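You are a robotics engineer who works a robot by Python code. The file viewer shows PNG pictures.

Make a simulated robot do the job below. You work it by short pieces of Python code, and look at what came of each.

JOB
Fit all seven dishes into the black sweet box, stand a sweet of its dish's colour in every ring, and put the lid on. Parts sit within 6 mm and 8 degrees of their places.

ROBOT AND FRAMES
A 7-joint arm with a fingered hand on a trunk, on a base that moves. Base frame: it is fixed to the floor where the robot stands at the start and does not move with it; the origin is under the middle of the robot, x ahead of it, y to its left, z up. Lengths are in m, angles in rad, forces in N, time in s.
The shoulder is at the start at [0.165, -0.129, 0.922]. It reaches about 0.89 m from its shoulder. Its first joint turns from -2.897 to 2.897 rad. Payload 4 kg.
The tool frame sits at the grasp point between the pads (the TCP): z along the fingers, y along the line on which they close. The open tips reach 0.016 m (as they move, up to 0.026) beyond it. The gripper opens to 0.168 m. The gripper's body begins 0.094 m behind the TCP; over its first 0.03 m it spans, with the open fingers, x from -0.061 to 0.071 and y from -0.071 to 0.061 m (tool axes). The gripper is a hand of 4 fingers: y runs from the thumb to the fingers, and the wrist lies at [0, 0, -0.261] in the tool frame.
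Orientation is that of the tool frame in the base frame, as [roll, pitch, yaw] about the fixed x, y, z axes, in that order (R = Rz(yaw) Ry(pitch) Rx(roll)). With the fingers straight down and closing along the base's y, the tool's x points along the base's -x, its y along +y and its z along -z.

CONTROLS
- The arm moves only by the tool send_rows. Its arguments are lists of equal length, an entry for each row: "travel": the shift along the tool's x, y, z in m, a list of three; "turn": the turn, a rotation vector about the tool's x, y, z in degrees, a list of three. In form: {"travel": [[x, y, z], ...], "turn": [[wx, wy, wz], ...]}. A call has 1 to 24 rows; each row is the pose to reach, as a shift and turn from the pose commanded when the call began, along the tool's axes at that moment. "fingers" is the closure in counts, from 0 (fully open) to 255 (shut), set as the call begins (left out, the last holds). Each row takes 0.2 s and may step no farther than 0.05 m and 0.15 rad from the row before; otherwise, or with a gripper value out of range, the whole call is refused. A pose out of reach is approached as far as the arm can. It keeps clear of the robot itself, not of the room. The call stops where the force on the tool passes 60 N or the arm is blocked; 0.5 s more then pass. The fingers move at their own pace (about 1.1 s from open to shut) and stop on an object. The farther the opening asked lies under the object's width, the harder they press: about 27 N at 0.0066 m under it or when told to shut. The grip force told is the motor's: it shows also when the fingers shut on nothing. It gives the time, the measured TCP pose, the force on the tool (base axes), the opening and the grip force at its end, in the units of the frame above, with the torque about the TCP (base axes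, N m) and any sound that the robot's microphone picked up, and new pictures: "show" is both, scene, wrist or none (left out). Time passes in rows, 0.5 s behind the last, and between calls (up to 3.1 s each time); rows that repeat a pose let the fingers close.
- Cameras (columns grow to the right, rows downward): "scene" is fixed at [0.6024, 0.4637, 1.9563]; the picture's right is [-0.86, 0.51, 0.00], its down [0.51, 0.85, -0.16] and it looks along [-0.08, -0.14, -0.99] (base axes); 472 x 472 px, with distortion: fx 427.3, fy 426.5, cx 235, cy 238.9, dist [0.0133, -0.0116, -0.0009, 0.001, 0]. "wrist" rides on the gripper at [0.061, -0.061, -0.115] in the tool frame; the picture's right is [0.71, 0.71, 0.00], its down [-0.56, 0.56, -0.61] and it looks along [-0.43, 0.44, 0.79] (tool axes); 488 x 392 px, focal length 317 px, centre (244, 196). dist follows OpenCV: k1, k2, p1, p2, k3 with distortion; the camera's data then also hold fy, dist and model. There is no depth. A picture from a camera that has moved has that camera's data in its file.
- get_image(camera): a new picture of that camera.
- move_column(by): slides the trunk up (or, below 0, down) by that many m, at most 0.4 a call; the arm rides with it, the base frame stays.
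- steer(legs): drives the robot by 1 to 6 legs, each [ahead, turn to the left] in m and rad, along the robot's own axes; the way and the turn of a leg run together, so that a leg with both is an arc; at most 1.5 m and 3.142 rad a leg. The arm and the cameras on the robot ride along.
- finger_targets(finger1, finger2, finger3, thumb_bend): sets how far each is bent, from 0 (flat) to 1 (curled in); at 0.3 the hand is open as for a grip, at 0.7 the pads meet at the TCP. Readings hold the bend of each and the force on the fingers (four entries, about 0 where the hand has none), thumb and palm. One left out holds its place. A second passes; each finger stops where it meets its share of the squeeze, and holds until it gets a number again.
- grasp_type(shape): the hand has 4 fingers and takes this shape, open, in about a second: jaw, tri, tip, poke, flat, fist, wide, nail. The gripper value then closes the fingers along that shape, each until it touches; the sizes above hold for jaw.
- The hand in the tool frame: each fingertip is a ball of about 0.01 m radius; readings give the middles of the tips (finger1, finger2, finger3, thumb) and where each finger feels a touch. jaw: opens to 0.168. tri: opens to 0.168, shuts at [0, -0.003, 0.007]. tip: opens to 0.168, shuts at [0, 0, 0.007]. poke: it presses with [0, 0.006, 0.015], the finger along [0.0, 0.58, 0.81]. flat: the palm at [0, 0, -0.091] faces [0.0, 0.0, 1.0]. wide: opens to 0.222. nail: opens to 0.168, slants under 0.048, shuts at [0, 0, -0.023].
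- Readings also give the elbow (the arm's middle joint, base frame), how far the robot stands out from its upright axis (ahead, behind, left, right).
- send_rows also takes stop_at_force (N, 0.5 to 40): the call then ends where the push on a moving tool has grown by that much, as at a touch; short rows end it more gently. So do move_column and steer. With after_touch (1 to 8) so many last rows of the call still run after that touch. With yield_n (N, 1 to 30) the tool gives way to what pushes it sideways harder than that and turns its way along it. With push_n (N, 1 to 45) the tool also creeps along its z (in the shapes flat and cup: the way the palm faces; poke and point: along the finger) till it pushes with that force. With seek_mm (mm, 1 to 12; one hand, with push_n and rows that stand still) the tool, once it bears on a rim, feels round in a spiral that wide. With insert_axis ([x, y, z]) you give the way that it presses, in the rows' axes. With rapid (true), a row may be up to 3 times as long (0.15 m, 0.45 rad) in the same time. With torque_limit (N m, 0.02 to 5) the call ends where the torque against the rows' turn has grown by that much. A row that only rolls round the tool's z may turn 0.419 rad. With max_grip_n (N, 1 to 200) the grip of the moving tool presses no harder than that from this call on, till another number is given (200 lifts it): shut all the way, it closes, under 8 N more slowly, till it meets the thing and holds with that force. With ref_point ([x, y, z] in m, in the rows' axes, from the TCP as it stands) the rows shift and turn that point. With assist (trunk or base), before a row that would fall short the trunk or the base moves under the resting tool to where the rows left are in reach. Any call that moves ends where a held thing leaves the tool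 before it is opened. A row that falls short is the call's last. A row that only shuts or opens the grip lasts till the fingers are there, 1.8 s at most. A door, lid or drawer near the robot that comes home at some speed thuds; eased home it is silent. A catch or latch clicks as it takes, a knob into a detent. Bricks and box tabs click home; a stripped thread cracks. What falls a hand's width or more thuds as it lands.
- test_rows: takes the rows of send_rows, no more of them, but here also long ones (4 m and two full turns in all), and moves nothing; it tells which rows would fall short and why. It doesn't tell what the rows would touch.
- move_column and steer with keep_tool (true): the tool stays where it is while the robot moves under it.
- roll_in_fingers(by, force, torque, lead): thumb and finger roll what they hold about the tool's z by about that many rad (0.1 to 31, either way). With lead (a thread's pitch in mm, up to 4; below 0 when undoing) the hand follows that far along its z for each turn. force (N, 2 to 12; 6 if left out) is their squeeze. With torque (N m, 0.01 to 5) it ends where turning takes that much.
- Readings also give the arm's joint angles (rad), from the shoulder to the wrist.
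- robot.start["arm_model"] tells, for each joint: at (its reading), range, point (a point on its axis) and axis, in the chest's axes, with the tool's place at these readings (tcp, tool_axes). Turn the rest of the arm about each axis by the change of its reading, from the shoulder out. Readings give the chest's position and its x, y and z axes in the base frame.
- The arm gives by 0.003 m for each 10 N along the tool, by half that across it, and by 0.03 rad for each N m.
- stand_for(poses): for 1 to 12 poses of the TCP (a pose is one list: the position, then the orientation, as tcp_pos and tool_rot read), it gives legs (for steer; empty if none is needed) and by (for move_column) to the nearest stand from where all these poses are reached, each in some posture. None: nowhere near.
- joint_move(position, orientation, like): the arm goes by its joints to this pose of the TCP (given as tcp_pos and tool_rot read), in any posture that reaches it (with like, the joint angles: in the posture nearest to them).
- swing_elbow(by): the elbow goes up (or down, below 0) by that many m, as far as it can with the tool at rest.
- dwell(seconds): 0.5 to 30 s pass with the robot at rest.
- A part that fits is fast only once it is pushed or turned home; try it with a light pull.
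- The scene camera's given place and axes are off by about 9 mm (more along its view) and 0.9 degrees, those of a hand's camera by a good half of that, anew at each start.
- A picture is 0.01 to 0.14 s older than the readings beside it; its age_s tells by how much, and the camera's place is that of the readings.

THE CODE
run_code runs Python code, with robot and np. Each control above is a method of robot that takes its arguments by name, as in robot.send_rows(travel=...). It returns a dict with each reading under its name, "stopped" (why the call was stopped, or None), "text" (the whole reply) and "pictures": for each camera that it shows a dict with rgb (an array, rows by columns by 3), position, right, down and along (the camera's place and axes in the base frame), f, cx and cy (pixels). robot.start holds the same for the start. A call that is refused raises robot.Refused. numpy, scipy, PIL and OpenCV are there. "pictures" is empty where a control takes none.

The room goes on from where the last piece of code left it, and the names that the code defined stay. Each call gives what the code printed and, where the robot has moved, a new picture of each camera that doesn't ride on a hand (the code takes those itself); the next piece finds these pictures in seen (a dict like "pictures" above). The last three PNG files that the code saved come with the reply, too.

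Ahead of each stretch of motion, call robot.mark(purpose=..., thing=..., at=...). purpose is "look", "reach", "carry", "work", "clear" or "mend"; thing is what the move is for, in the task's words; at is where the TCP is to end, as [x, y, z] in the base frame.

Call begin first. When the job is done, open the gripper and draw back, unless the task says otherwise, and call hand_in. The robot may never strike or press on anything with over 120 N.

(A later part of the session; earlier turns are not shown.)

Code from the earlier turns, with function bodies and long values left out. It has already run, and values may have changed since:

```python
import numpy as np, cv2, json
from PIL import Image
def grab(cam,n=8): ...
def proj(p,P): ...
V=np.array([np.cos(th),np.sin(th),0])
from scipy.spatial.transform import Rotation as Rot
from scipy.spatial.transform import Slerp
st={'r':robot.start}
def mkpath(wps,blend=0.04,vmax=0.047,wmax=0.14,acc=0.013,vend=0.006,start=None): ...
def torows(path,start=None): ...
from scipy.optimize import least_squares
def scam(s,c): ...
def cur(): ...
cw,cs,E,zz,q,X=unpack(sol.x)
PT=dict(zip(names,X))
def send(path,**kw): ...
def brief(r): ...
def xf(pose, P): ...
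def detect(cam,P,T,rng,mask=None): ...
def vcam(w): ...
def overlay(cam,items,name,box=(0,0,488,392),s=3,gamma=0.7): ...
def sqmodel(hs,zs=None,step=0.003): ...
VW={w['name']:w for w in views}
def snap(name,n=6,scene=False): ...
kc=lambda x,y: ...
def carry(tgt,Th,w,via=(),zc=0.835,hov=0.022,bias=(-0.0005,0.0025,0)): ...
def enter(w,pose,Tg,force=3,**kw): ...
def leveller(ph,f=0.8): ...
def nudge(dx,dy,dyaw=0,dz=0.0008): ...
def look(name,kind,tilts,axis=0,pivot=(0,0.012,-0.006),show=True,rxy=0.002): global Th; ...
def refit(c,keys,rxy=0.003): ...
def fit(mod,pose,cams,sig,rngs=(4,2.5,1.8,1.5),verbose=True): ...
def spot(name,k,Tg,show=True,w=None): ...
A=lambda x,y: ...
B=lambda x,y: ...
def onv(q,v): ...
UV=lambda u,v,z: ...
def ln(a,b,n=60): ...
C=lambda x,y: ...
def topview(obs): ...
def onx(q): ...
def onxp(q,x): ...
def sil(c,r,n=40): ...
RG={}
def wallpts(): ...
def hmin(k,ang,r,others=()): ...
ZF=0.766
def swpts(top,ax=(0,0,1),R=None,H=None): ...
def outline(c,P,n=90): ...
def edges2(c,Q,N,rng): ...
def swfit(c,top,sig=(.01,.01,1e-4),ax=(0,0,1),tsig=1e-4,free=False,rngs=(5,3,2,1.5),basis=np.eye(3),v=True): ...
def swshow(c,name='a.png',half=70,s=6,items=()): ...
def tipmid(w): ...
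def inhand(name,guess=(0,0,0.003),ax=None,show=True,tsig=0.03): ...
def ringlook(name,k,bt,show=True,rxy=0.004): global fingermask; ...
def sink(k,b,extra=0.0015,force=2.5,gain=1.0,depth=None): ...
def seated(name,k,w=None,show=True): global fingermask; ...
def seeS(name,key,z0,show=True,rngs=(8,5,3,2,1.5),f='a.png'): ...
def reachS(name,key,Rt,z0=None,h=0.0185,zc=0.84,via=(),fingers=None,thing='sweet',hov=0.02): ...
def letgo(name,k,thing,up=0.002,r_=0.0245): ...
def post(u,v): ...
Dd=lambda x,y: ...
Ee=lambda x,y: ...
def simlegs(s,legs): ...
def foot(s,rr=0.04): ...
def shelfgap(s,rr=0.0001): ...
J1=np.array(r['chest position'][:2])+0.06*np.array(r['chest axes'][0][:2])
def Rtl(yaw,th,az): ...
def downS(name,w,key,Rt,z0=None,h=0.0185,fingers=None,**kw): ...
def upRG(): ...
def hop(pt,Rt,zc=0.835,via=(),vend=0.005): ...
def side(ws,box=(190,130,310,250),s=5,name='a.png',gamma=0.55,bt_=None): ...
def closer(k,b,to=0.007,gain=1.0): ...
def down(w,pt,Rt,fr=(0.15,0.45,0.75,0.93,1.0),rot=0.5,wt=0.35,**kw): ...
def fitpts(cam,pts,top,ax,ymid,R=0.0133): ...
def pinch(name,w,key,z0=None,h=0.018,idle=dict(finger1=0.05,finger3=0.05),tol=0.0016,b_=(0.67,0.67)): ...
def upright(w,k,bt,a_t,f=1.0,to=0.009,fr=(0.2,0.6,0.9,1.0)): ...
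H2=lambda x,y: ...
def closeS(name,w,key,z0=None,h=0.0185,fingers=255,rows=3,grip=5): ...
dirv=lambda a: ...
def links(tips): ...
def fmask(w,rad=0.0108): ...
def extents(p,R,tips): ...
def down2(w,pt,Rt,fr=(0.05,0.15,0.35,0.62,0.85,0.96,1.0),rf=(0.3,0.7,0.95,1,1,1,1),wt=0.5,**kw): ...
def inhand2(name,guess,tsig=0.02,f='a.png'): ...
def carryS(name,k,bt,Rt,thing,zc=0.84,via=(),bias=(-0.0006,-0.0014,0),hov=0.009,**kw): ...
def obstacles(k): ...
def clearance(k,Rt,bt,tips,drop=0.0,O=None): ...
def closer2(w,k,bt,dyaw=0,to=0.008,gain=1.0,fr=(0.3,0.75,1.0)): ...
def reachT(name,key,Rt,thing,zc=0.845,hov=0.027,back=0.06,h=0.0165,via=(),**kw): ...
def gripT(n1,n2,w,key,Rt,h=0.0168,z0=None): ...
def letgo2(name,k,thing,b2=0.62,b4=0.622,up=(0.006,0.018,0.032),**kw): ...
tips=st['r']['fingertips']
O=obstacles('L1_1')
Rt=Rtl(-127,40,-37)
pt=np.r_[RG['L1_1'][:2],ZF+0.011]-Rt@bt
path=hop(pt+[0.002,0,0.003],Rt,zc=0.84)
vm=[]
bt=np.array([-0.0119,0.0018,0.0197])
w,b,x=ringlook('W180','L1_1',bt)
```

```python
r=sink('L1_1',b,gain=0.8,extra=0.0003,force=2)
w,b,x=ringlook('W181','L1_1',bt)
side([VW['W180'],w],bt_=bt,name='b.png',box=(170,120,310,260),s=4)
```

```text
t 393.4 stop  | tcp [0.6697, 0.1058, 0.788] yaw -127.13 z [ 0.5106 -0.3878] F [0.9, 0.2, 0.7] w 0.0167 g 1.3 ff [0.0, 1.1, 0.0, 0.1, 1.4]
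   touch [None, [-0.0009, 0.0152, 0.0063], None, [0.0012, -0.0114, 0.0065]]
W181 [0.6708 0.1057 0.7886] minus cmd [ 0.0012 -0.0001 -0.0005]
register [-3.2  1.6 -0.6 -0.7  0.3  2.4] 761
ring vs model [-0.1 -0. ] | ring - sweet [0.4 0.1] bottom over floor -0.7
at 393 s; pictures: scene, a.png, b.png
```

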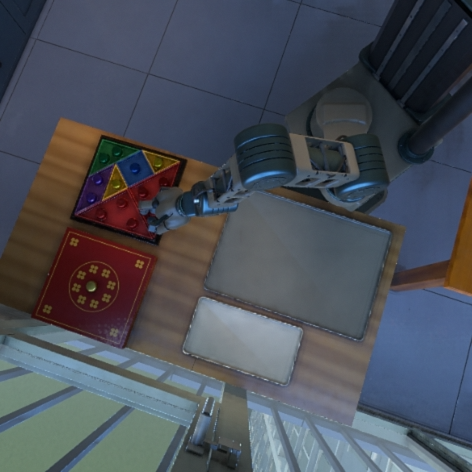

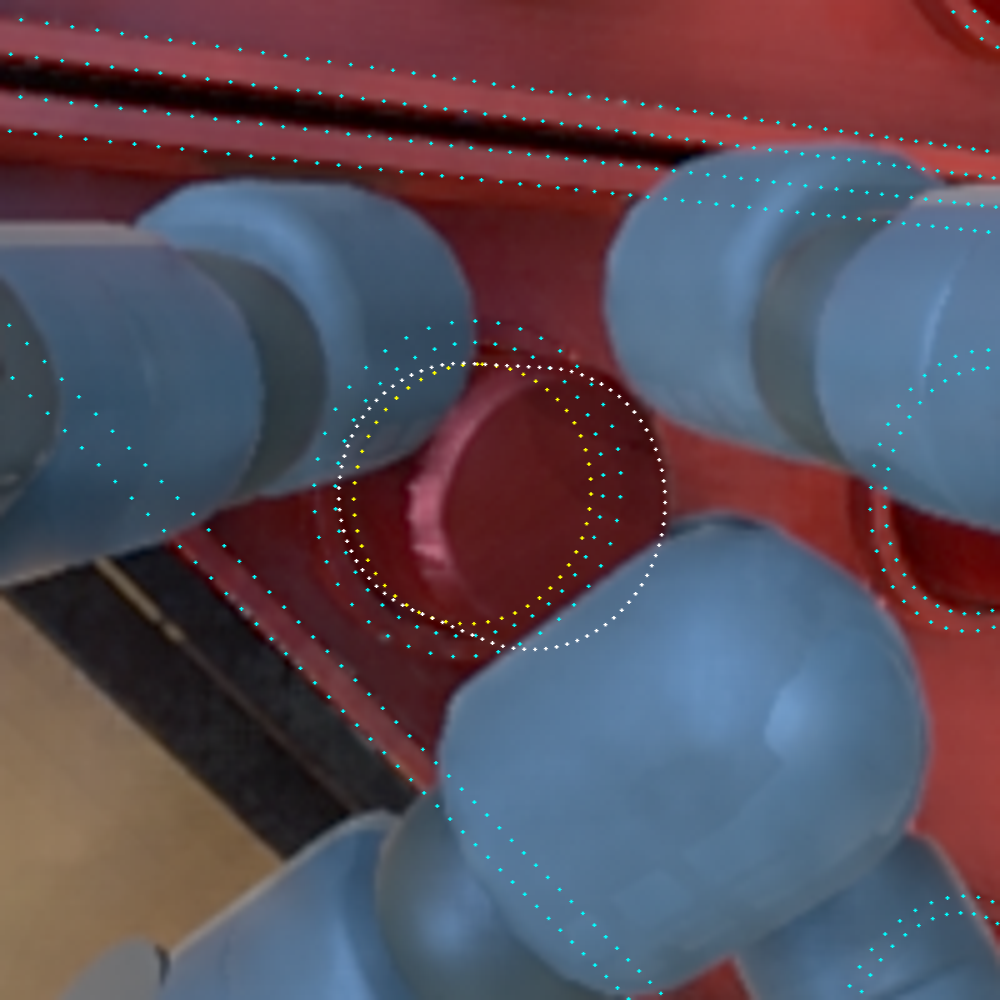

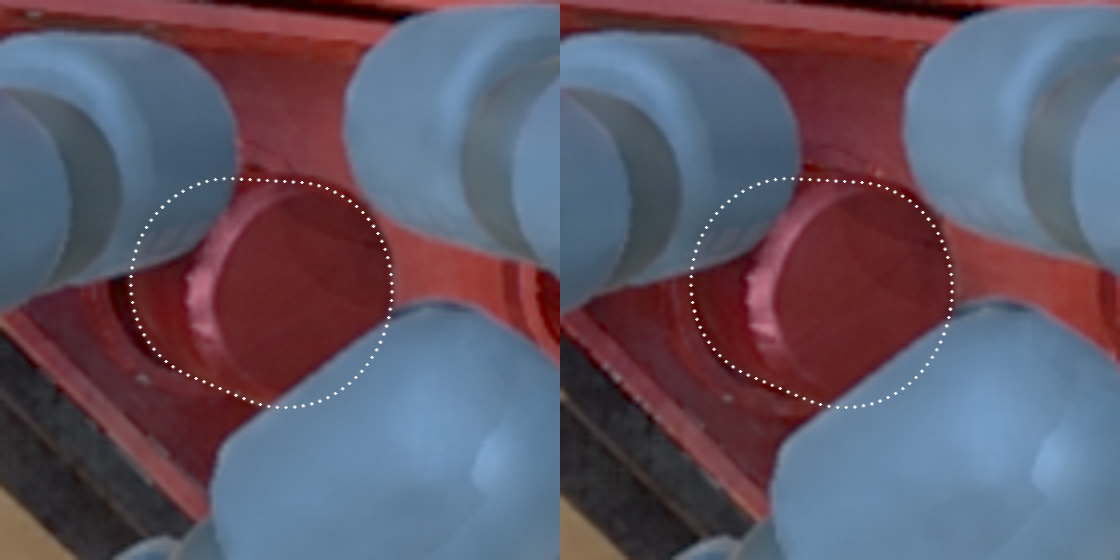

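```python
w=letgo2('W182','L1_1','red sweet')
Image.fromarray((255*(np.clip(w['rgb'],0,255)/255)**0.7).astype(np.uint8)).resize((976,784),Image.BICUBIC).save('b.png')
```

```text
t 394.6 stop  | tcp [0.6695, 0.1058, 0.7876] yaw -127.13 z [ 0.5106 -0.3878] F [0.2, -0.1, 0.0] w 0.0207 g 0.0 ff [0.1, 0.1, 0.1, 0.0, 0.0]
   mean force [0.43, -0.22, 0.38]
[[0.0244, 0.0003, 0.0072], [-0.0003, 0.0268, 0.0077], [0.0233, -0.0003, -0.0413], [0.0001, -0.0254, 0.007]]
t 395.6 stop  | tcp [0.6686, 0.1065, 0.8183] yaw -126.98 z [ 0.5125 -0.384 ] F [0.5, -0.3, 0.1] w 0.0214 g 0.0 ff [0.0, 0.0, 0.0, 0.1, 0.0]
W182 [0.6698 0.1058 0.8189] minus cmd [ 0.0002  0.     -0.0022]
register [-2.3  1.7 -0.3 -0.7  0.7  0.1] 892
sweet [0.6699 0.1036 0.7881] shift [ 0.2 -0.2  0.1] tilt [0. 0.] R,H  n 57 med 0.18
at 396 s; pictures: scene, a.png, b.png
```

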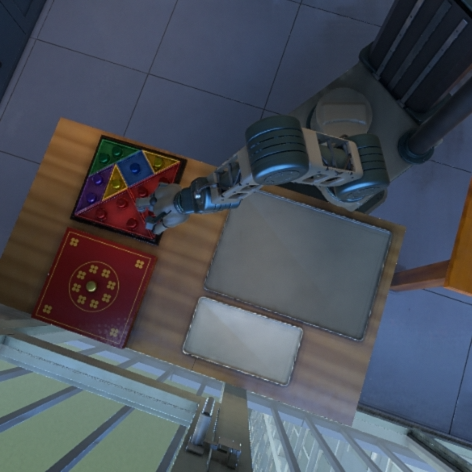

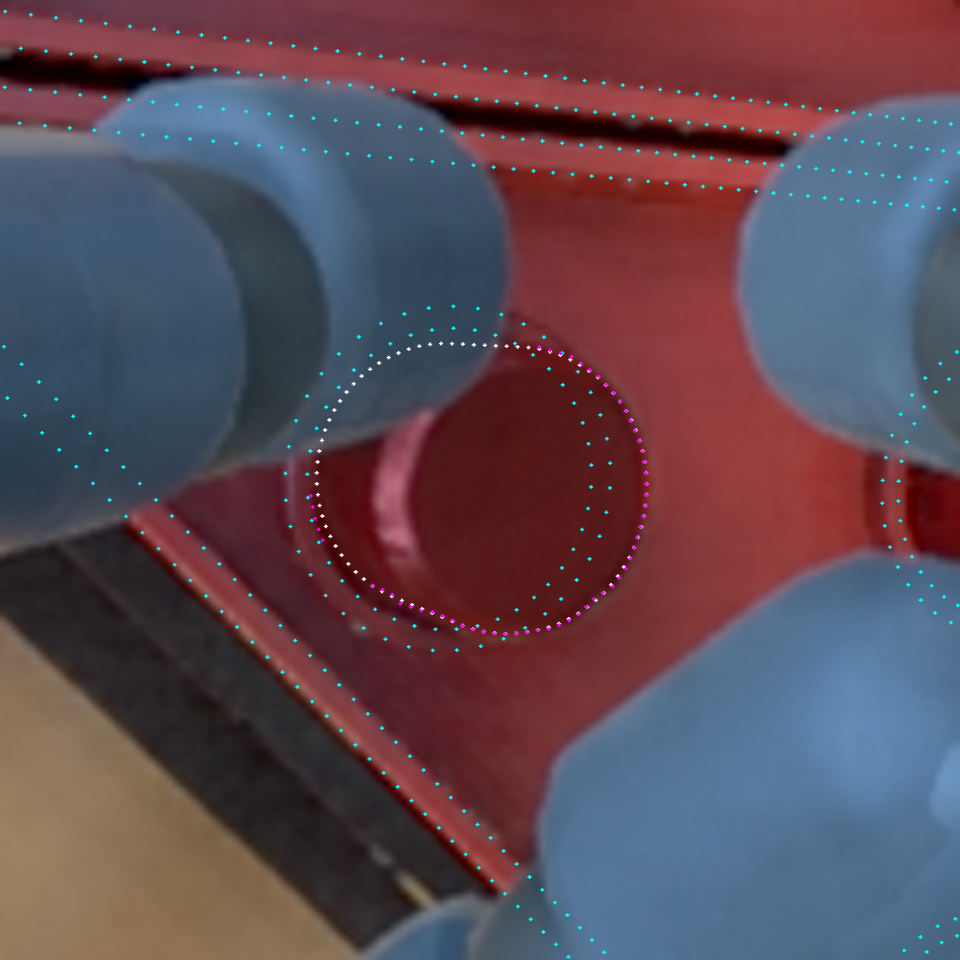

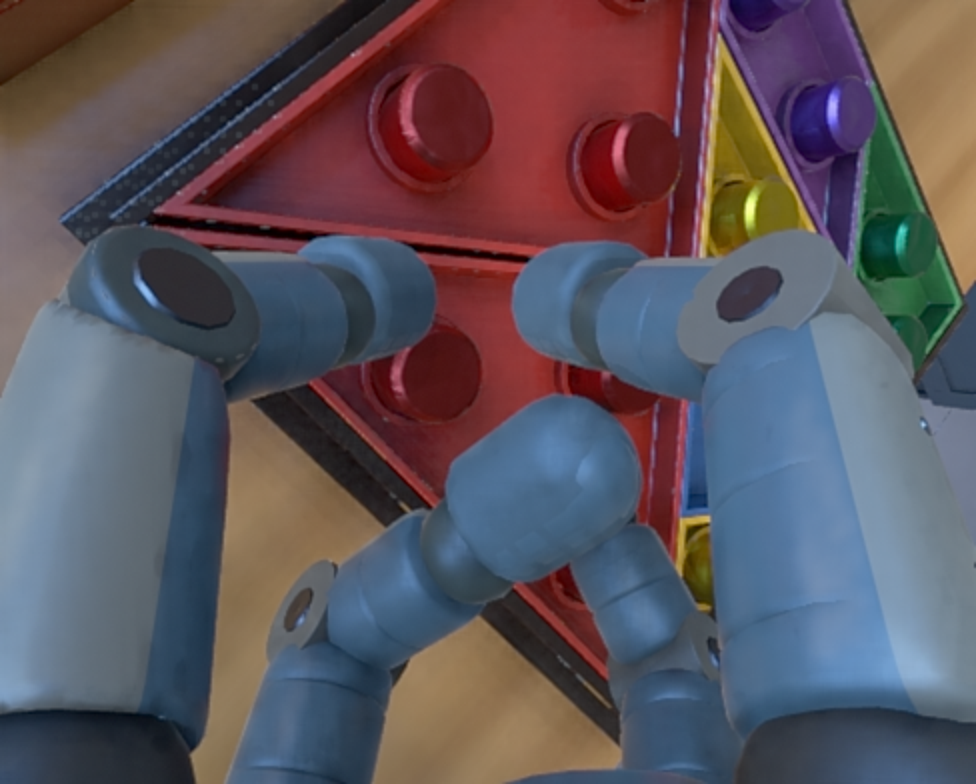

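```python
vis=[]
for k,w_ in VW.items():
    try:
        c=vcam(w_); P=PT['knob']; d=(P-c['position'])@c['along']; q=proj(c,P[None])[0]
        if d>0 and 0<q[0]<488 and 0<q[1]<392: vis.append((k,q.round(0).tolist(),round(float(np.linalg.norm(P-c['position'])),3)))
    except Exception as e: print(k,e); break
print(vis)
```

```text
[('W0', [157.0, 330.0], 0.727), ('W17', [39.0, 343.0], 0.355), ('W18', [66.0, 350.0], 0.28), ('W19', [55.0, 378.0], 0.275), ('W20', [16.0, 305.0], 0.36), ('W31', [317.0, 379.0], 0.459), ('W99', [103.0, 345.0], 0.288), ('W100', [93.0, 378.0], 0.278), ('W101', [92.0, 376.0], 0.28), ('W116', [473.0, 381.0], 0.33)]
at 396 s; pictures: none, as the robot has not moved
```

```python
ims=[]
for k in ['W17','W18','W19','W20','W99','W100','W31','W116']:
    c=vcam(VW[k]); q=proj(c,(PT['knob']-[0,0,0.01])[None])[0].astype(int); a=np.pad(c['rgb'],((60,60),(60,60),(0,0)))[q[1]+60-35:q[1]+60+35,q[0]+60-35:q[0]+60+35]
    a=(255*(a/255)**0.6).clip(0,255).astype(np.uint8); ims.append(np.array(Image.fromarray(a).resize((420,420),Image.BICUBIC)))
    d=PT['knob']-c['position']; print(k,c['position'],'elev',np.degrees(np.arcsin(-d[2]/np.linalg.norm(d))).round(1))
Image.fromarray(np.concatenate([np.concatenate(ims[:4],1),np.concatenate(ims[4:],1)],0)).save('a.png')
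overlay(vcam(VW['W99']),[],'b.png',s=2,gamma=0.6); overlay(vcam(VW['W18']),[],'c.png',s=2,gamma=0.6)
```

```text
W17 [ 0.7197 -0.0591  0.9493] elev 23.5
W18 [ 0.7721 -0.0159  0.9107] elev 21.6
W19 [ 0.7724 -0.0165  0.8932] elev 18.2
W20 [ 0.6921 -0.0291  0.9711] elev 27.1
W99 [0.6703 0.3338 0.8986] elev 18.5
W100 [0.6716 0.3303 0.8752] elev 14.1
W31 [0.5123 0.0499 0.9748] elev 21.4
W116 [0.6439 0.0415 0.9119] elev 18.5
at 396 s; pictures: a.png, b.png, c.png
```

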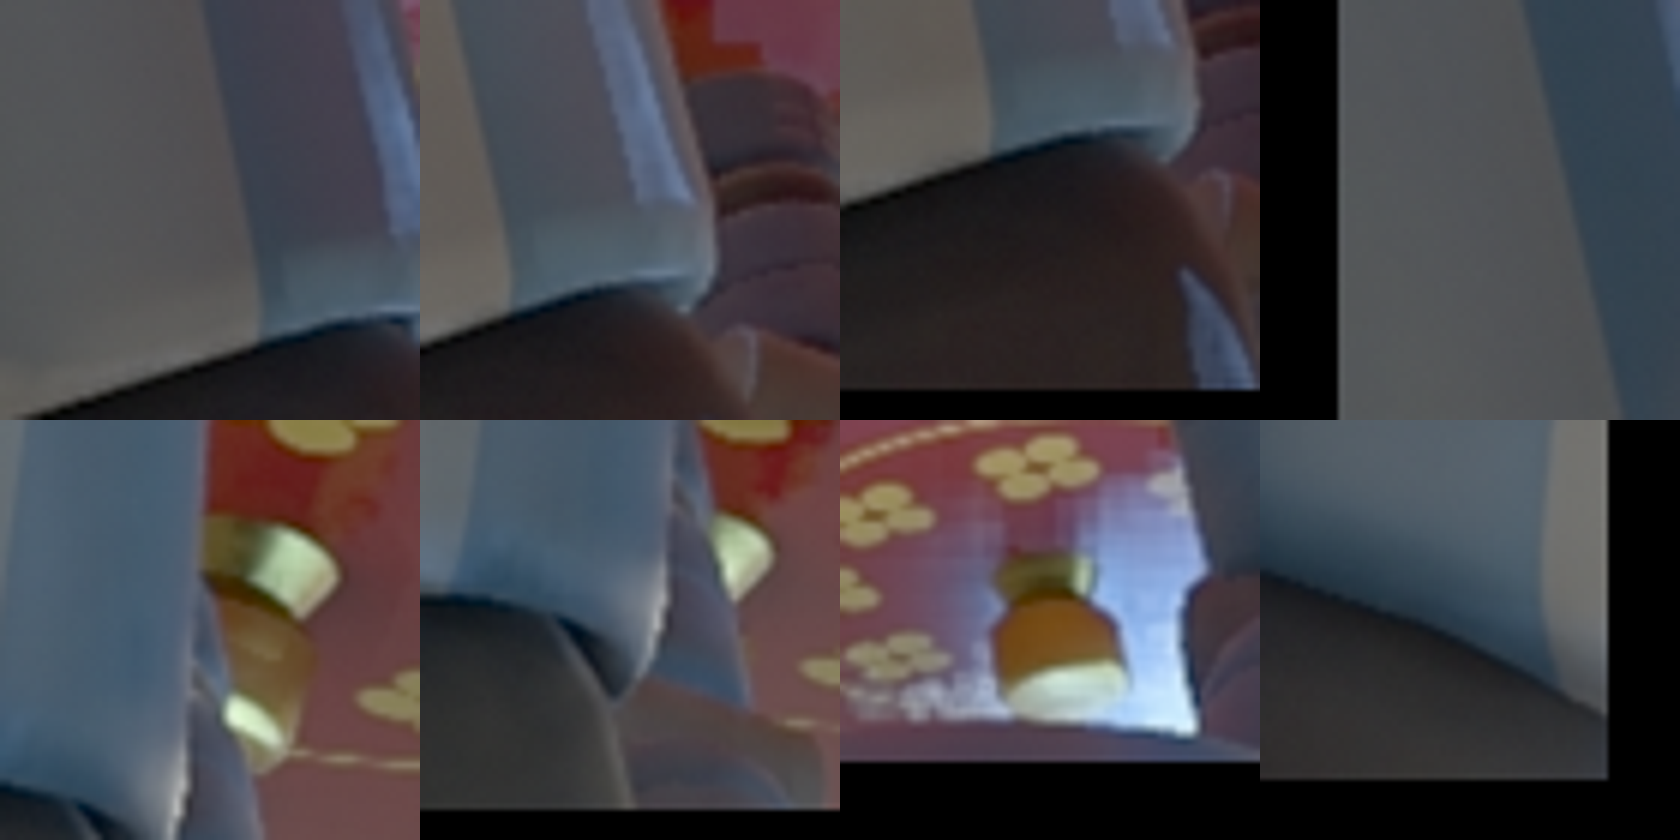

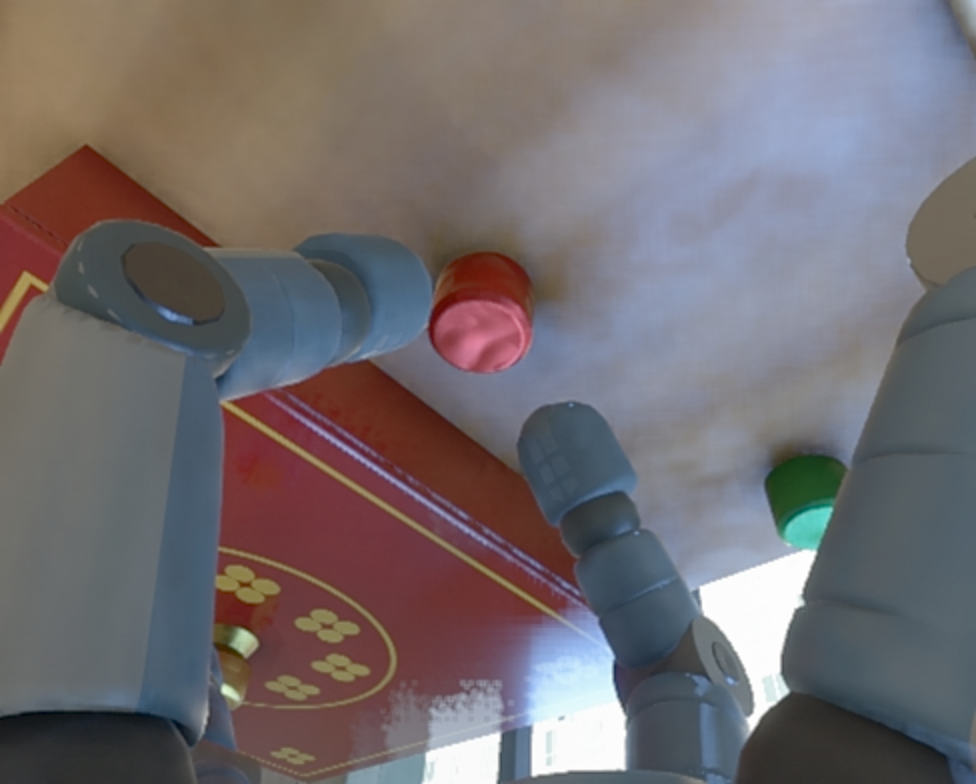

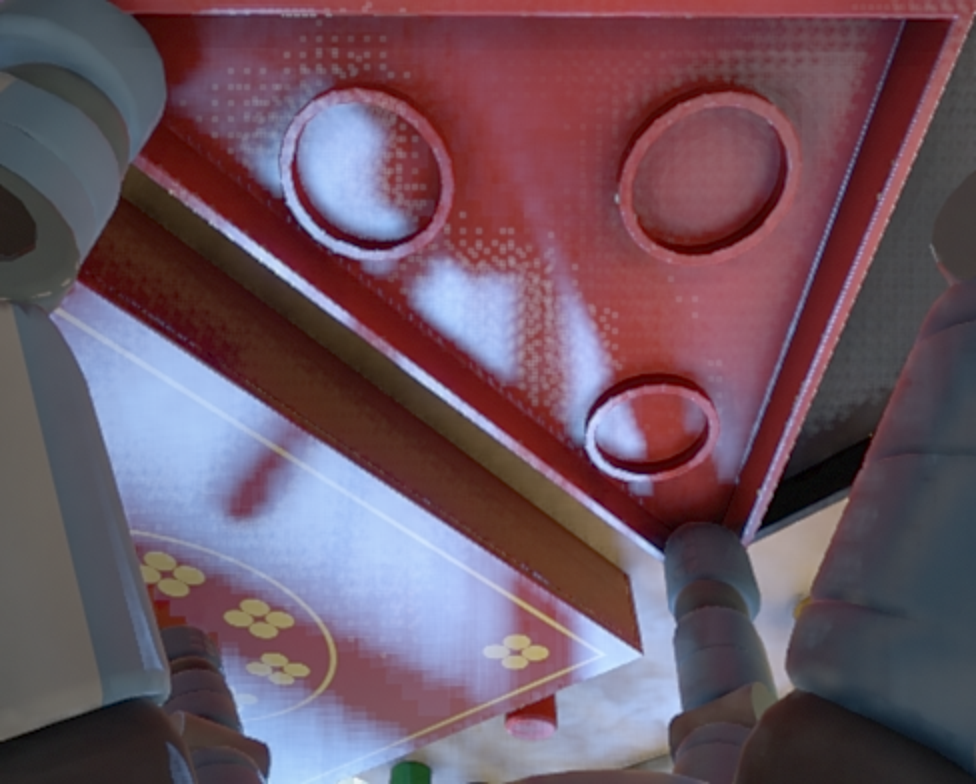

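```python
lid0=np.array([0.9107,0.2048,0.784,np.radians(41)])
def lidpts(pose,h=0.134,H=0.034):
    P,T,tag=sqmodel([h,h],[0,-H]); return xf(pose,P)
good=[]
for k,w_ in VW.items():
    c=vcam(w_); P=lidpts(lid0); d=(P-c['position'])@c['along']; q=proj(c,P); ok=(d>0.03)&(q[:,0]>0)&(q[:,0]<487)&(q[:,1]>0)&(q[:,1]<391)
    m=c['mask']; ok[ok]&=m[q[ok,1].astype(int),q[ok,0].astype(int)]==0
    if ok.sum()>120: good.append((k,int(ok.sum()),'E' in w_))
print(good)
overlay(vcam(VW['W31']),[(lidpts(lid0),(0,255,255))],'a.png',s=3,gamma=0.6)
overlay(vcam(VW['W99']),[(lidpts(lid0),(0,255,255))],'b.png',s=2,gamma=0.6)
c=scam(grab('scene',8),cs); overlay(c,[(lidpts(lid0)[:320:2],(0,255,255))],'c.png',box=(20,120,200,360),s=5,gamma=0.6)
```

```text
[('W0', 350, True), ('W17', 219, True), ('W18', 265, False), ('W19', 224, False), ('W20', 194, True), ('W27', 131, True), ('W31', 286, True), ('W35', 132, True), ('W99', 211, False), ('W100', 159, False), ('W101', 155, False), ('W155', 138, False)]
at 396 s; pictures: a.png, b.png, c.png
```

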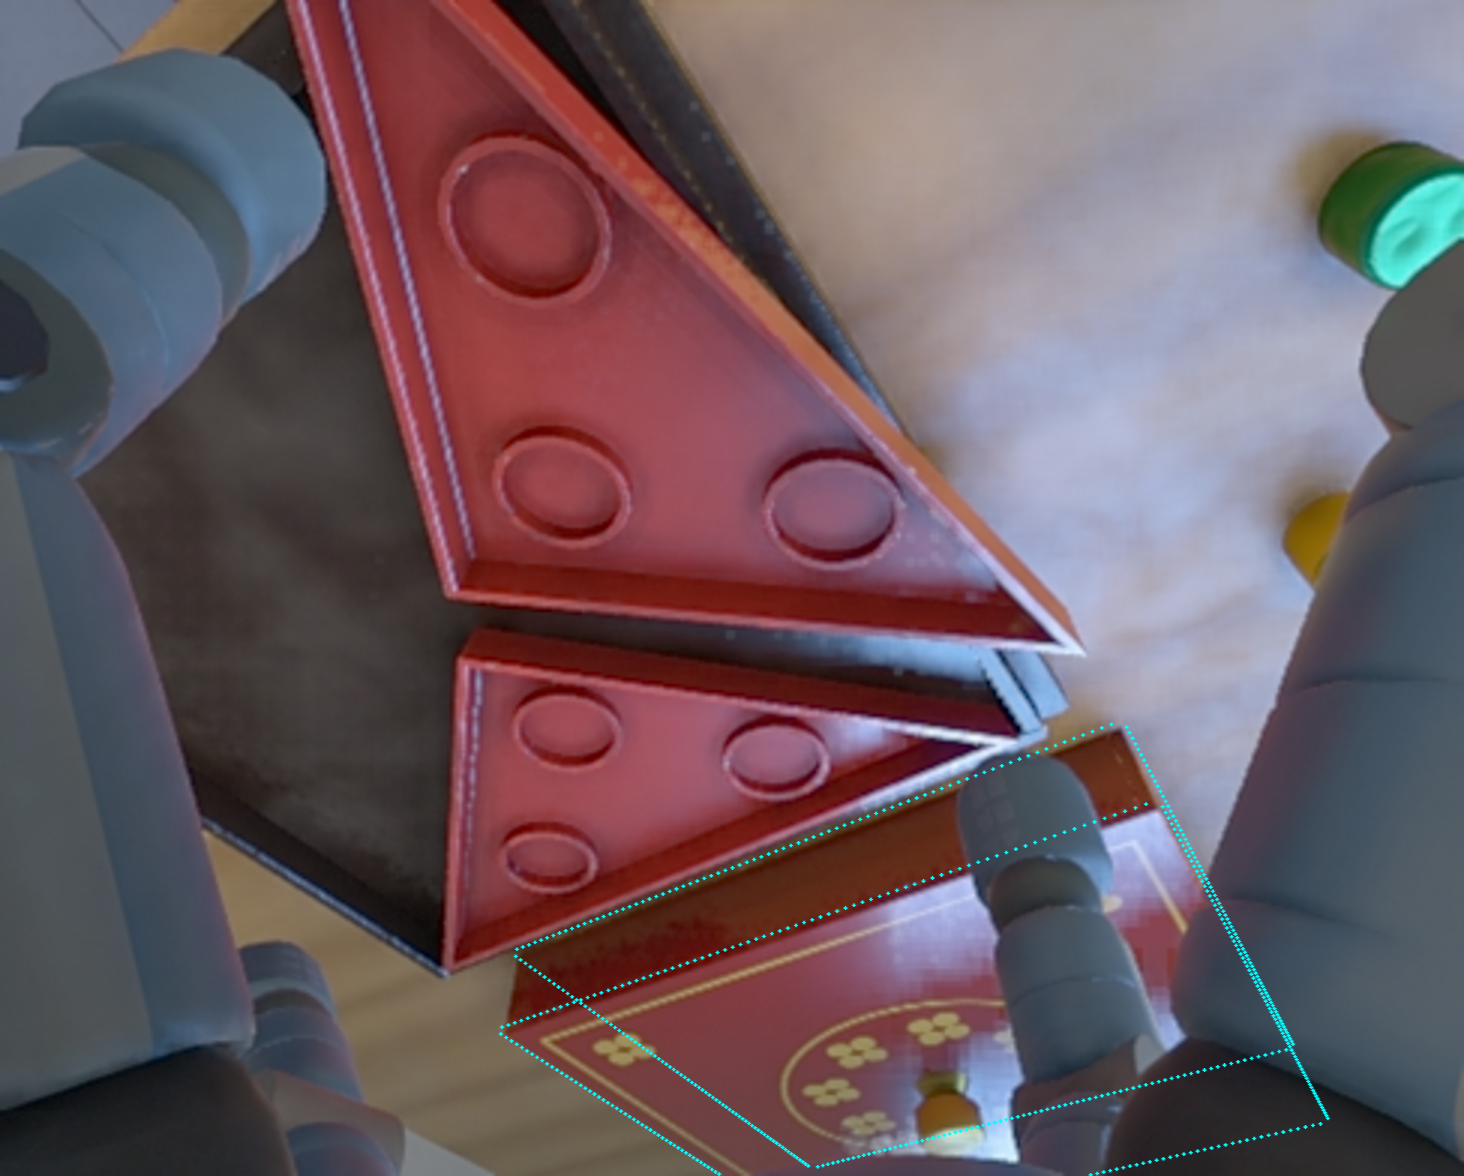

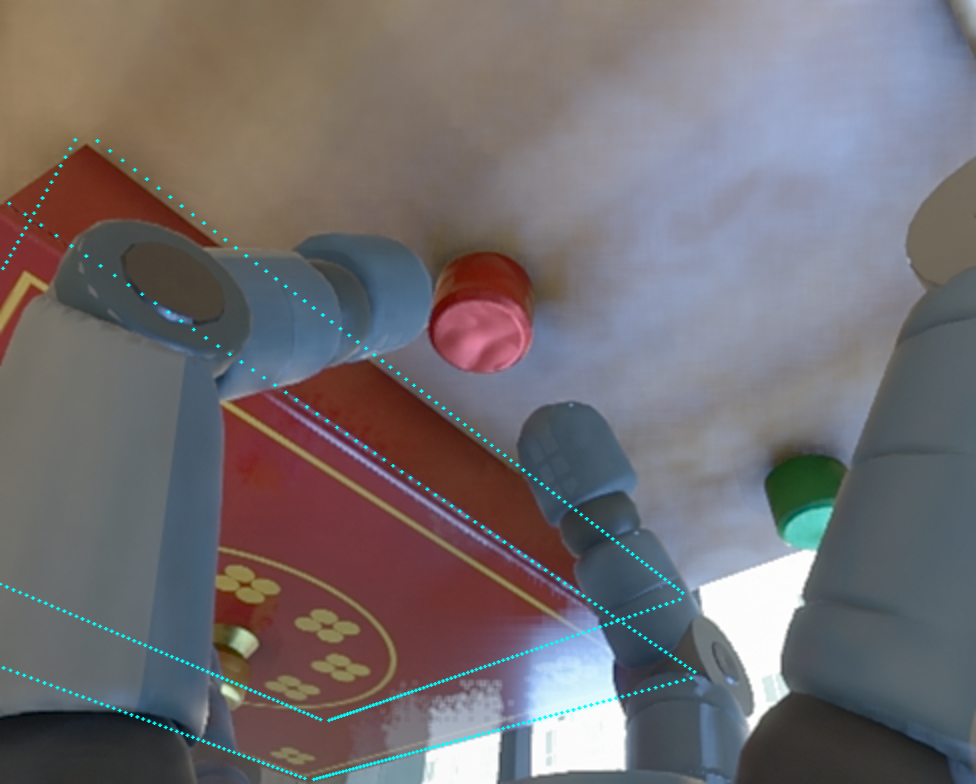

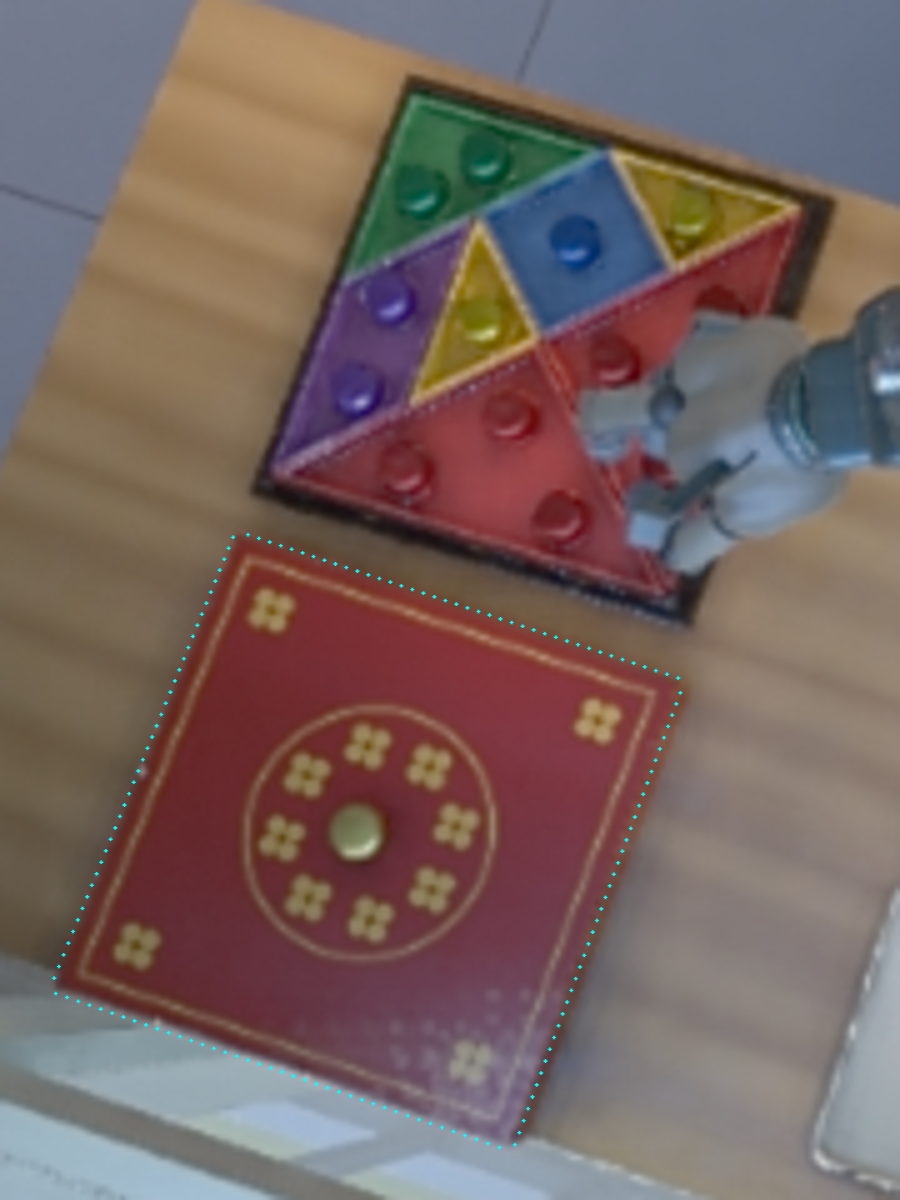

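```python
def lidmod(h,H,cam,pose,gold=None):
    """visible edges only"""
    P,T,tag=sqmodel([h,h],[0,-H]); W=xf(pose,P); cl=xf(pose,[[0,0,0]])[0]
    keep=tag<4
    for i,nrm in enumerate([(0,-1),(1,0),(0,1),(-1,0)]):
        nw=xf(pose,[[nrm[0],nrm[1],0]])[0]-cl
        if (cam['position']-cl)@nw>h+0.02: keep|=tag==4+i
    return keep
def lidfit(cams,pose,h,H,sig,sh=0.003,rngs=(5,3,2,1.5),shift=0.0,v=True):
    n=len(cams); x0=np.r_[pose,h,H,np.zeros(3*n)]; x=x0.copy(); sg=np.r_[sig,sh,sh,[max(shift,1e-6)]*(3*n)]
    def pts(x,i): 
        P,T,tag=sqmodel([x[6],x[6]],[0,-x[7]]); return xf(x[:6],P)+x[8+3*i:11+3*i],xf(x[:6],P+T)-xf(x[:6],P)
    P1,T1,tag=sqmodel([1,1],[0,-1])
    def pts(x,i):
        P=P1*[x[6],x[6],x[7]]; return xf(x[:6],P)+x[8+3*i:11+3*i],xf(x[:6],P+T1)-xf(x[:6],P)
    for rng in rngs:
        D=[]
        for i,c in enumerate(cams):
            W,T=pts(x,i); q_,n_,ok=detect(c,W,T,rng,c.get('mask')); ok&=lidmod(x[6],x[7],c,x[:6]); D.append((q_,n_,ok))
        def f(x):
            d=np.concatenate([((proj(c,pts(x,i)[0][ok])-q_[ok])*n_[ok]).sum(1)/0.5 for i,(c,(q_,n_,ok)) in enumerate(zip(cams,D)) if ok.any()])
            return np.r_[np.sign(d)*np.sqrt(np.log1p(d*d)),4*(x-x0)/sg]
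        s=least_squares(f,x,x_scale=sg); x=s.x
    if v: print('lid',x[:3],'yaw %.2f'%np.degrees(x[3]),'tilt',np.degrees(x[4:6]).round(2),'half %.4f H %.4f'%(x[6],x[7]),'n',[int(d[2].sum()) for d in D],'med %.2f'%(np.median(abs(s.fun))*0.5),(x[8:]*1000).round(1) if shift else '')
    return x
ks=['W17','W18','W19','W20','W31','W99','W100','W0']
cams=[vcam(VW[k]) for k in ks]
xl=lidfit(cams,np.r_[0.9107,0.2048,0.784,np.radians(41),0,0],0.132,0.034,[.005,.005,.003,.03,1e-5,1e-5],shift=0.002)
sc=scam(grab('scene',10),cs)
xs=lidfit([sc],np.r_[xl[:4],0,0],xl[6],xl[7],[.005,.005,1e-5,.03,1e-5,1e-5],rngs=(2,1.5,1.5))
```

```text
lid [0.9123 0.2048 0.785 ] yaw 40.96 tilt [-0.  0.] half 0.1327 H 0.0355 n [154, 179, 150, 132, 170, 125, 79, 211] med 0.13 [-0.4  0.2  0.2 -0.2 -0.8  0.5 -1.  -1.5  0.  -0.2 -0.1 -0.2  0.3  2.  -0.2  0.7  0.   0.1  0.7  0.3 -0.4  0.3 -0.1  0.6]
lid [0.91   0.2041 0.785 ] yaw 40.94 tilt [0. 0.] half 0.1318 H 0.0355 n [370] med 0.11
at 396 s; pictures: none, as the robot has not moved
```

```python
def knobpts(c0,prof,cam):
    # silhouette points of a solid of revolution
    d=(c0-cam['position']); d[2]=0; d/=np.linalg.norm(d); s=np.array([-d[1],d[0],0]); out=[]
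    t=np.linspace(0,6.28,40)
    for r_,z in prof: out+=list(c0+np.c_[r_*np.cos(t),r_*np.sin(t),0*t+z])
    return np.array(out)
prof=[(0.011,0),(0.008,0.008),(0.013,0.014),(0.013,0.028)]
ims=[]
for k,i in (('W31',4),('W99',5)):
    c=vcam(VW[k]); c0=xl[:3]+xl[8+3*i:11+3*i]; q=proj(c,(c0+[0,0,0.014])[None])[0].astype(int); h=24 if k=='W31' else 36
    cc=dict(c); cc['rgb']=np.pad(c['rgb'],((0,40),(0,40),(0,0)))
    for it in ([],[(knobpts(c0,prof,c),(0,255,255))]):
        overlay(cc,it,'t.png',box=(q[0]-h,q[1]-h,q[0]+h,q[1]+h),s=576//(2*h),gamma=0.6); ims.append(np.array(Image.open('t.png')))
import os; os.remove('t.png')
Image.fromarray(np.concatenate([np.concatenate(ims[:2],1),np.concatenate(ims[2:],1)],0)).save('a.png')
```

```text
at 396 s; pictures: a.png
```

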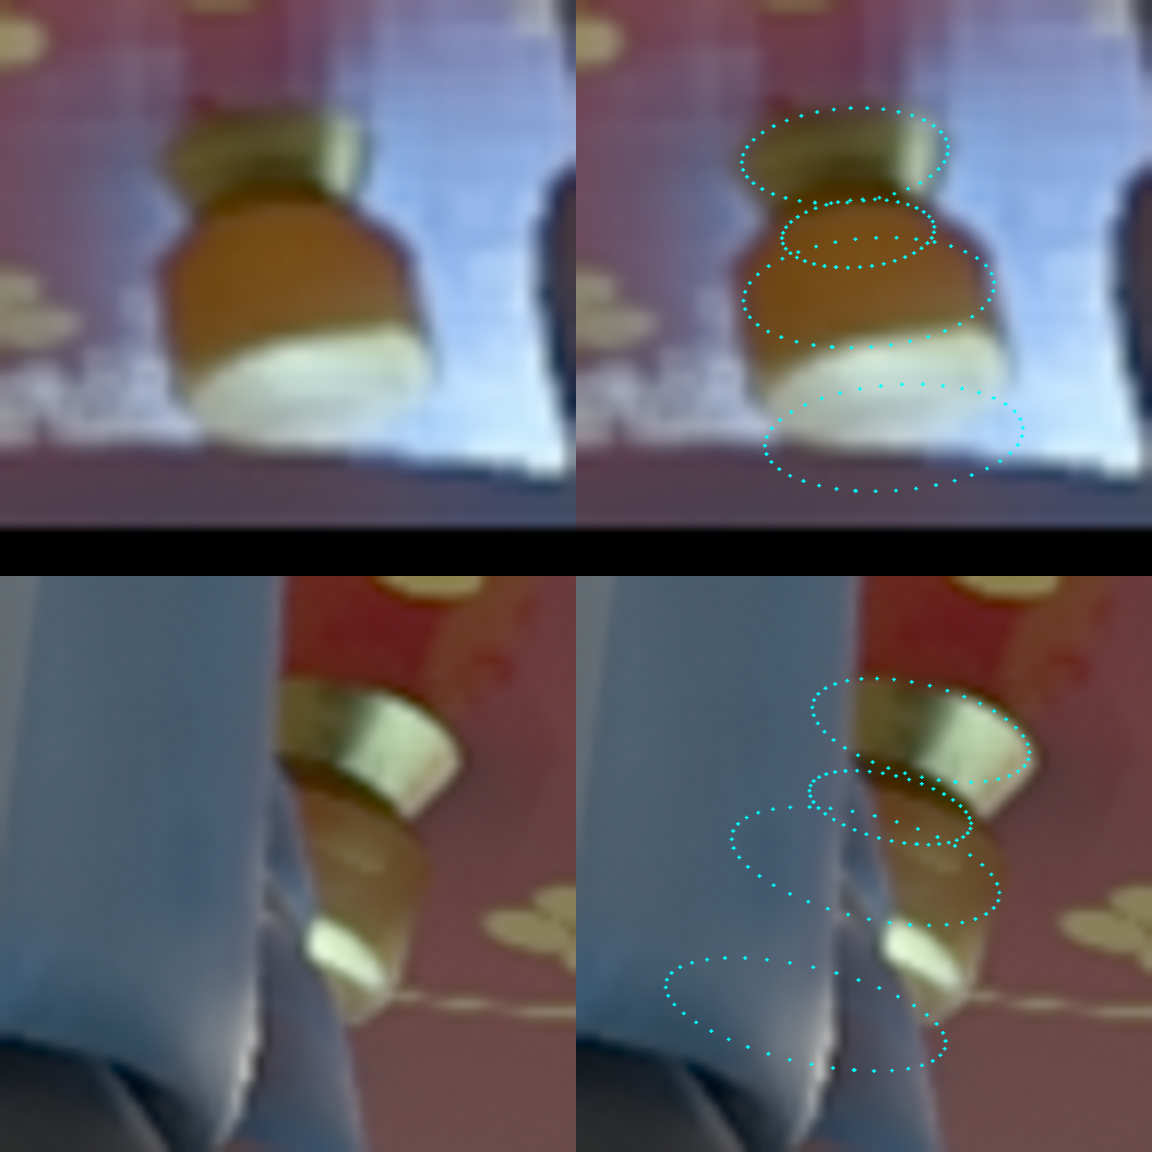

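```python
K=np.array([0.9115,0.2046,0.785]); az=np.degrees(np.arctan2(*(K[:2]-J1[:2])[::-1])); print(az,np.linalg.norm(K[:2]-J1[:2]))
for lean in (0,4,6,7,8,9,10,12):
    out=[]
    for dz in (0.015,0.09):
        R_=Rtl(-90,lean,az); p_=K+[0,0,dz]-R_@[0,0,0.007]; t=robot.test_rows(**torows([(p_,R_)]))['text']; out.append(t[:110].replace('\n',' '))
    print(lean,out)
R_=Rtl(-90,0,0); print(robot.stand_for(poses=[list(K+[0,0,0.02])+list(Rot.from_matrix(R_).as_euler('xyz')),[0.6993,0.0023,0.81]+list(Rot.from_matrix(R_).as_euler('xyz'))])['text'])
print(robot.start['arm_model'])
```

```text
1.154499207846387 0.7595621915814399
0 ["would fall short: row 1 (row 1: the arm can't take that pose from this posture; short by 0.026 m and 0.087 rad", "would fall short: row 1 (row 1: the arm can't take that pose from this posture; short by 0.027 m and 0.087 rad"]
4 ["would fall short: row 1 (row 1: the arm can't take that pose from this posture; short by 0.014 m and 0.052 rad", "would fall short: row 1 (row 1: the arm can't take that pose from this posture; short by 0.015 m and 0.052 rad"]
6 ["would fall short: row 1 (row 1: the arm can't take that pose from this posture; short by 0.007 m and 0.017 rad", "would fall short: row 1 (row 1: the arm can't take that pose from this posture; short by 0.009 m and 0.035 rad"]
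7 ["would fall short: row 1 (row 1: the arm can't take that pose from this posture; short by 0.004 m and 0.017 rad", "would fall short: row 1 (row 1: the arm can't take that pose from this posture; short by 0.006 m and 0.017 rad"]
8 ['every row is in reach fingertips at the last pose, as now bent (base frame): [[0.935, 0.205, 0.801], [0.911, 0', 'every row is in reach fingertips at the last pose, as now bent (base frame): [[0.935, 0.205, 0.876], [0.911, 0']
9 ['every row is in reach fingertips at the last pose, as now bent (base frame): [[0.935, 0.205, 0.802], [0.911, 0', 'every row is in reach fingertips at the last pose, as now bent (base frame): [[0.935, 0.205, 0.876], [0.911, 0']
10 ['every row is in reach fingertips at the last pose, as now bent (base frame): [[0.935, 0.205, 0.802], [0.911, 0', 'every row is in reach fingertips at the last pose, as now bent (base frame): [[0.935, 0.205, 0.877], [0.911, 0']
12 ['every row is in reach fingertips at the last pose, as now bent (base frame): [[0.935, 0.205, 0.803], [0.911, 0', 'every row is in reach fingertips at the last pose, as now bent (base frame): [[0.935, 0.204, 0.878], [0.911, 0']
legs: [[0.0, -1.25], [0.4743, 0.0], [0.0, 1.511]]
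by: 0.0
{'at': [0.88733, -1.02224, -0.16493, 1.73695, -0.73182, 1.56975, -0.70407], 'range': [[-2.86234, 2.86234], [-2.35619, 2.35619], [-1.46608, 2.05949], [0.03491, 2.56563], [-1.46608, 1.46608], [-2.00713, 2.00713], [-3.00197, 3.00197]], 'point': [[0.06, 0.0, -0.1597], [0.1648, -0.1287, -0.0797], [0.1648, -0.1287, 0.0001], [0.1573, -0.1297, 0.2647], [0.3669, -0.1012, 0.3004], [0.4154, -0.0442, 0.3003], [0.4154, -0.0441, 0.2303]], 'axis': [[0.0, 0.0, -1.0], [0.0, 0.0, -1.0], [-0.1346, 0.9909, 0.0], [-0.1346, 0.9909, 0.0], [-0.0012, -0.0002, -1.0], [-0.7623, 0.6473, 0.0008], [-0.0005, 0.0007, -1.0]], 'slides': [False, False, False, False, False, False, False], 'tcp': [0.4153, -0.044, 0.0395], 'tool_axes': [[-1.0, 0.0, 0.0005], [0.0, 1.0, 0.0007], [-0.0005, 0.0007, -1.0]]}
at 396 s; pictures: scene
```

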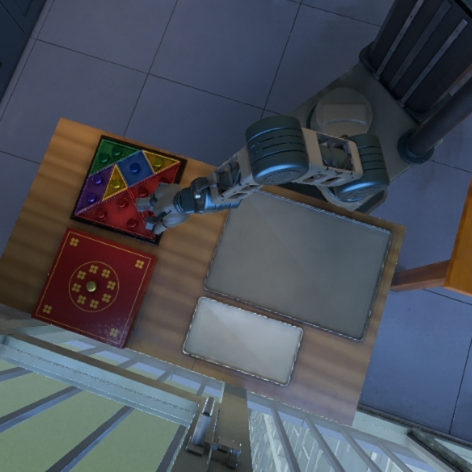

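```python
RL=Rtl(-44,9.5,1); pk=K+[0,0,0.0165]-RL@[0,0,0.007]
robot.mark(purpose='reach',thing='lid',at=pk.tolist())
p,R=cur(); pm=np.array([0.745,0.125,0.895])
sl=Slerp([0,1],Rot.from_matrix([R,RL]))
path=mkpath([(p+[0.008,0.002,0.035],sl(0.12).as_matrix()),(pm,RL)],blend=0.03,vend=0.012)
print(len(path),robot.test_rows(**torows(path+[(pk+[0,0,0.03],RL),(pk,RL)]))['text'][:60])
lo=[]
for q_,R_ in path:
    P=np.array([x for l in links(np.array(st['r']['fingertips'])) for x in l]); lo.append(((q_+P@R_.T)[:,2]-0.012).min())
print(np.round(lo,3)); assert min(lo)>0.798
r=send(path,max_grip_n=200)
r=robot.grasp_type(shape='jaw'); st['r']=r; brief(r); print(r['fingertips'],r['joint angles'])
w=snap('W183',scene=True); overlay(vcam(w),[],'a.png',s=3,gamma=0.7)
```

```text
14 every row is in reach
fingertips at the last pose, as now be
[0.811 0.824 0.837 0.841 0.844 0.847 0.851 0.854 0.858 0.862 0.866 0.87  0.872 0.873]
t 398.7 stop  | tcp [0.7441, 0.1251, 0.8917] yaw -44.44 z [0.165  0.0001] F [0.6, -0.1, -0.1] w 0.0214 g 0.1 ff [0.0, 0.0, 0.1, 0.0, 0.1]
t 399.6 stop  | tcp [0.7438, 0.125, 0.8916] yaw -44.46 z [0.167  0.0008] F [-0.3, 1.3, 0.1] w 0.1656 g 0.0 ff [0.0, 0.1, 0.0, 0.0, 0.1]
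[[0.0923, -0.0002, 0.0065], [0.0, 0.0927, 0.0072], [-0.0882, 0.0, 0.0085], [0.0001, -0.0926, 0.0062]] [-0.417, 0.904, 0.599, 1.581, -0.087, 0.805, 0.469]
W183 [0.7458 0.126  0.8916] minus cmd [ 0.0008  0.001  -0.0034]
at 400 s; pictures: scene, a.png
```

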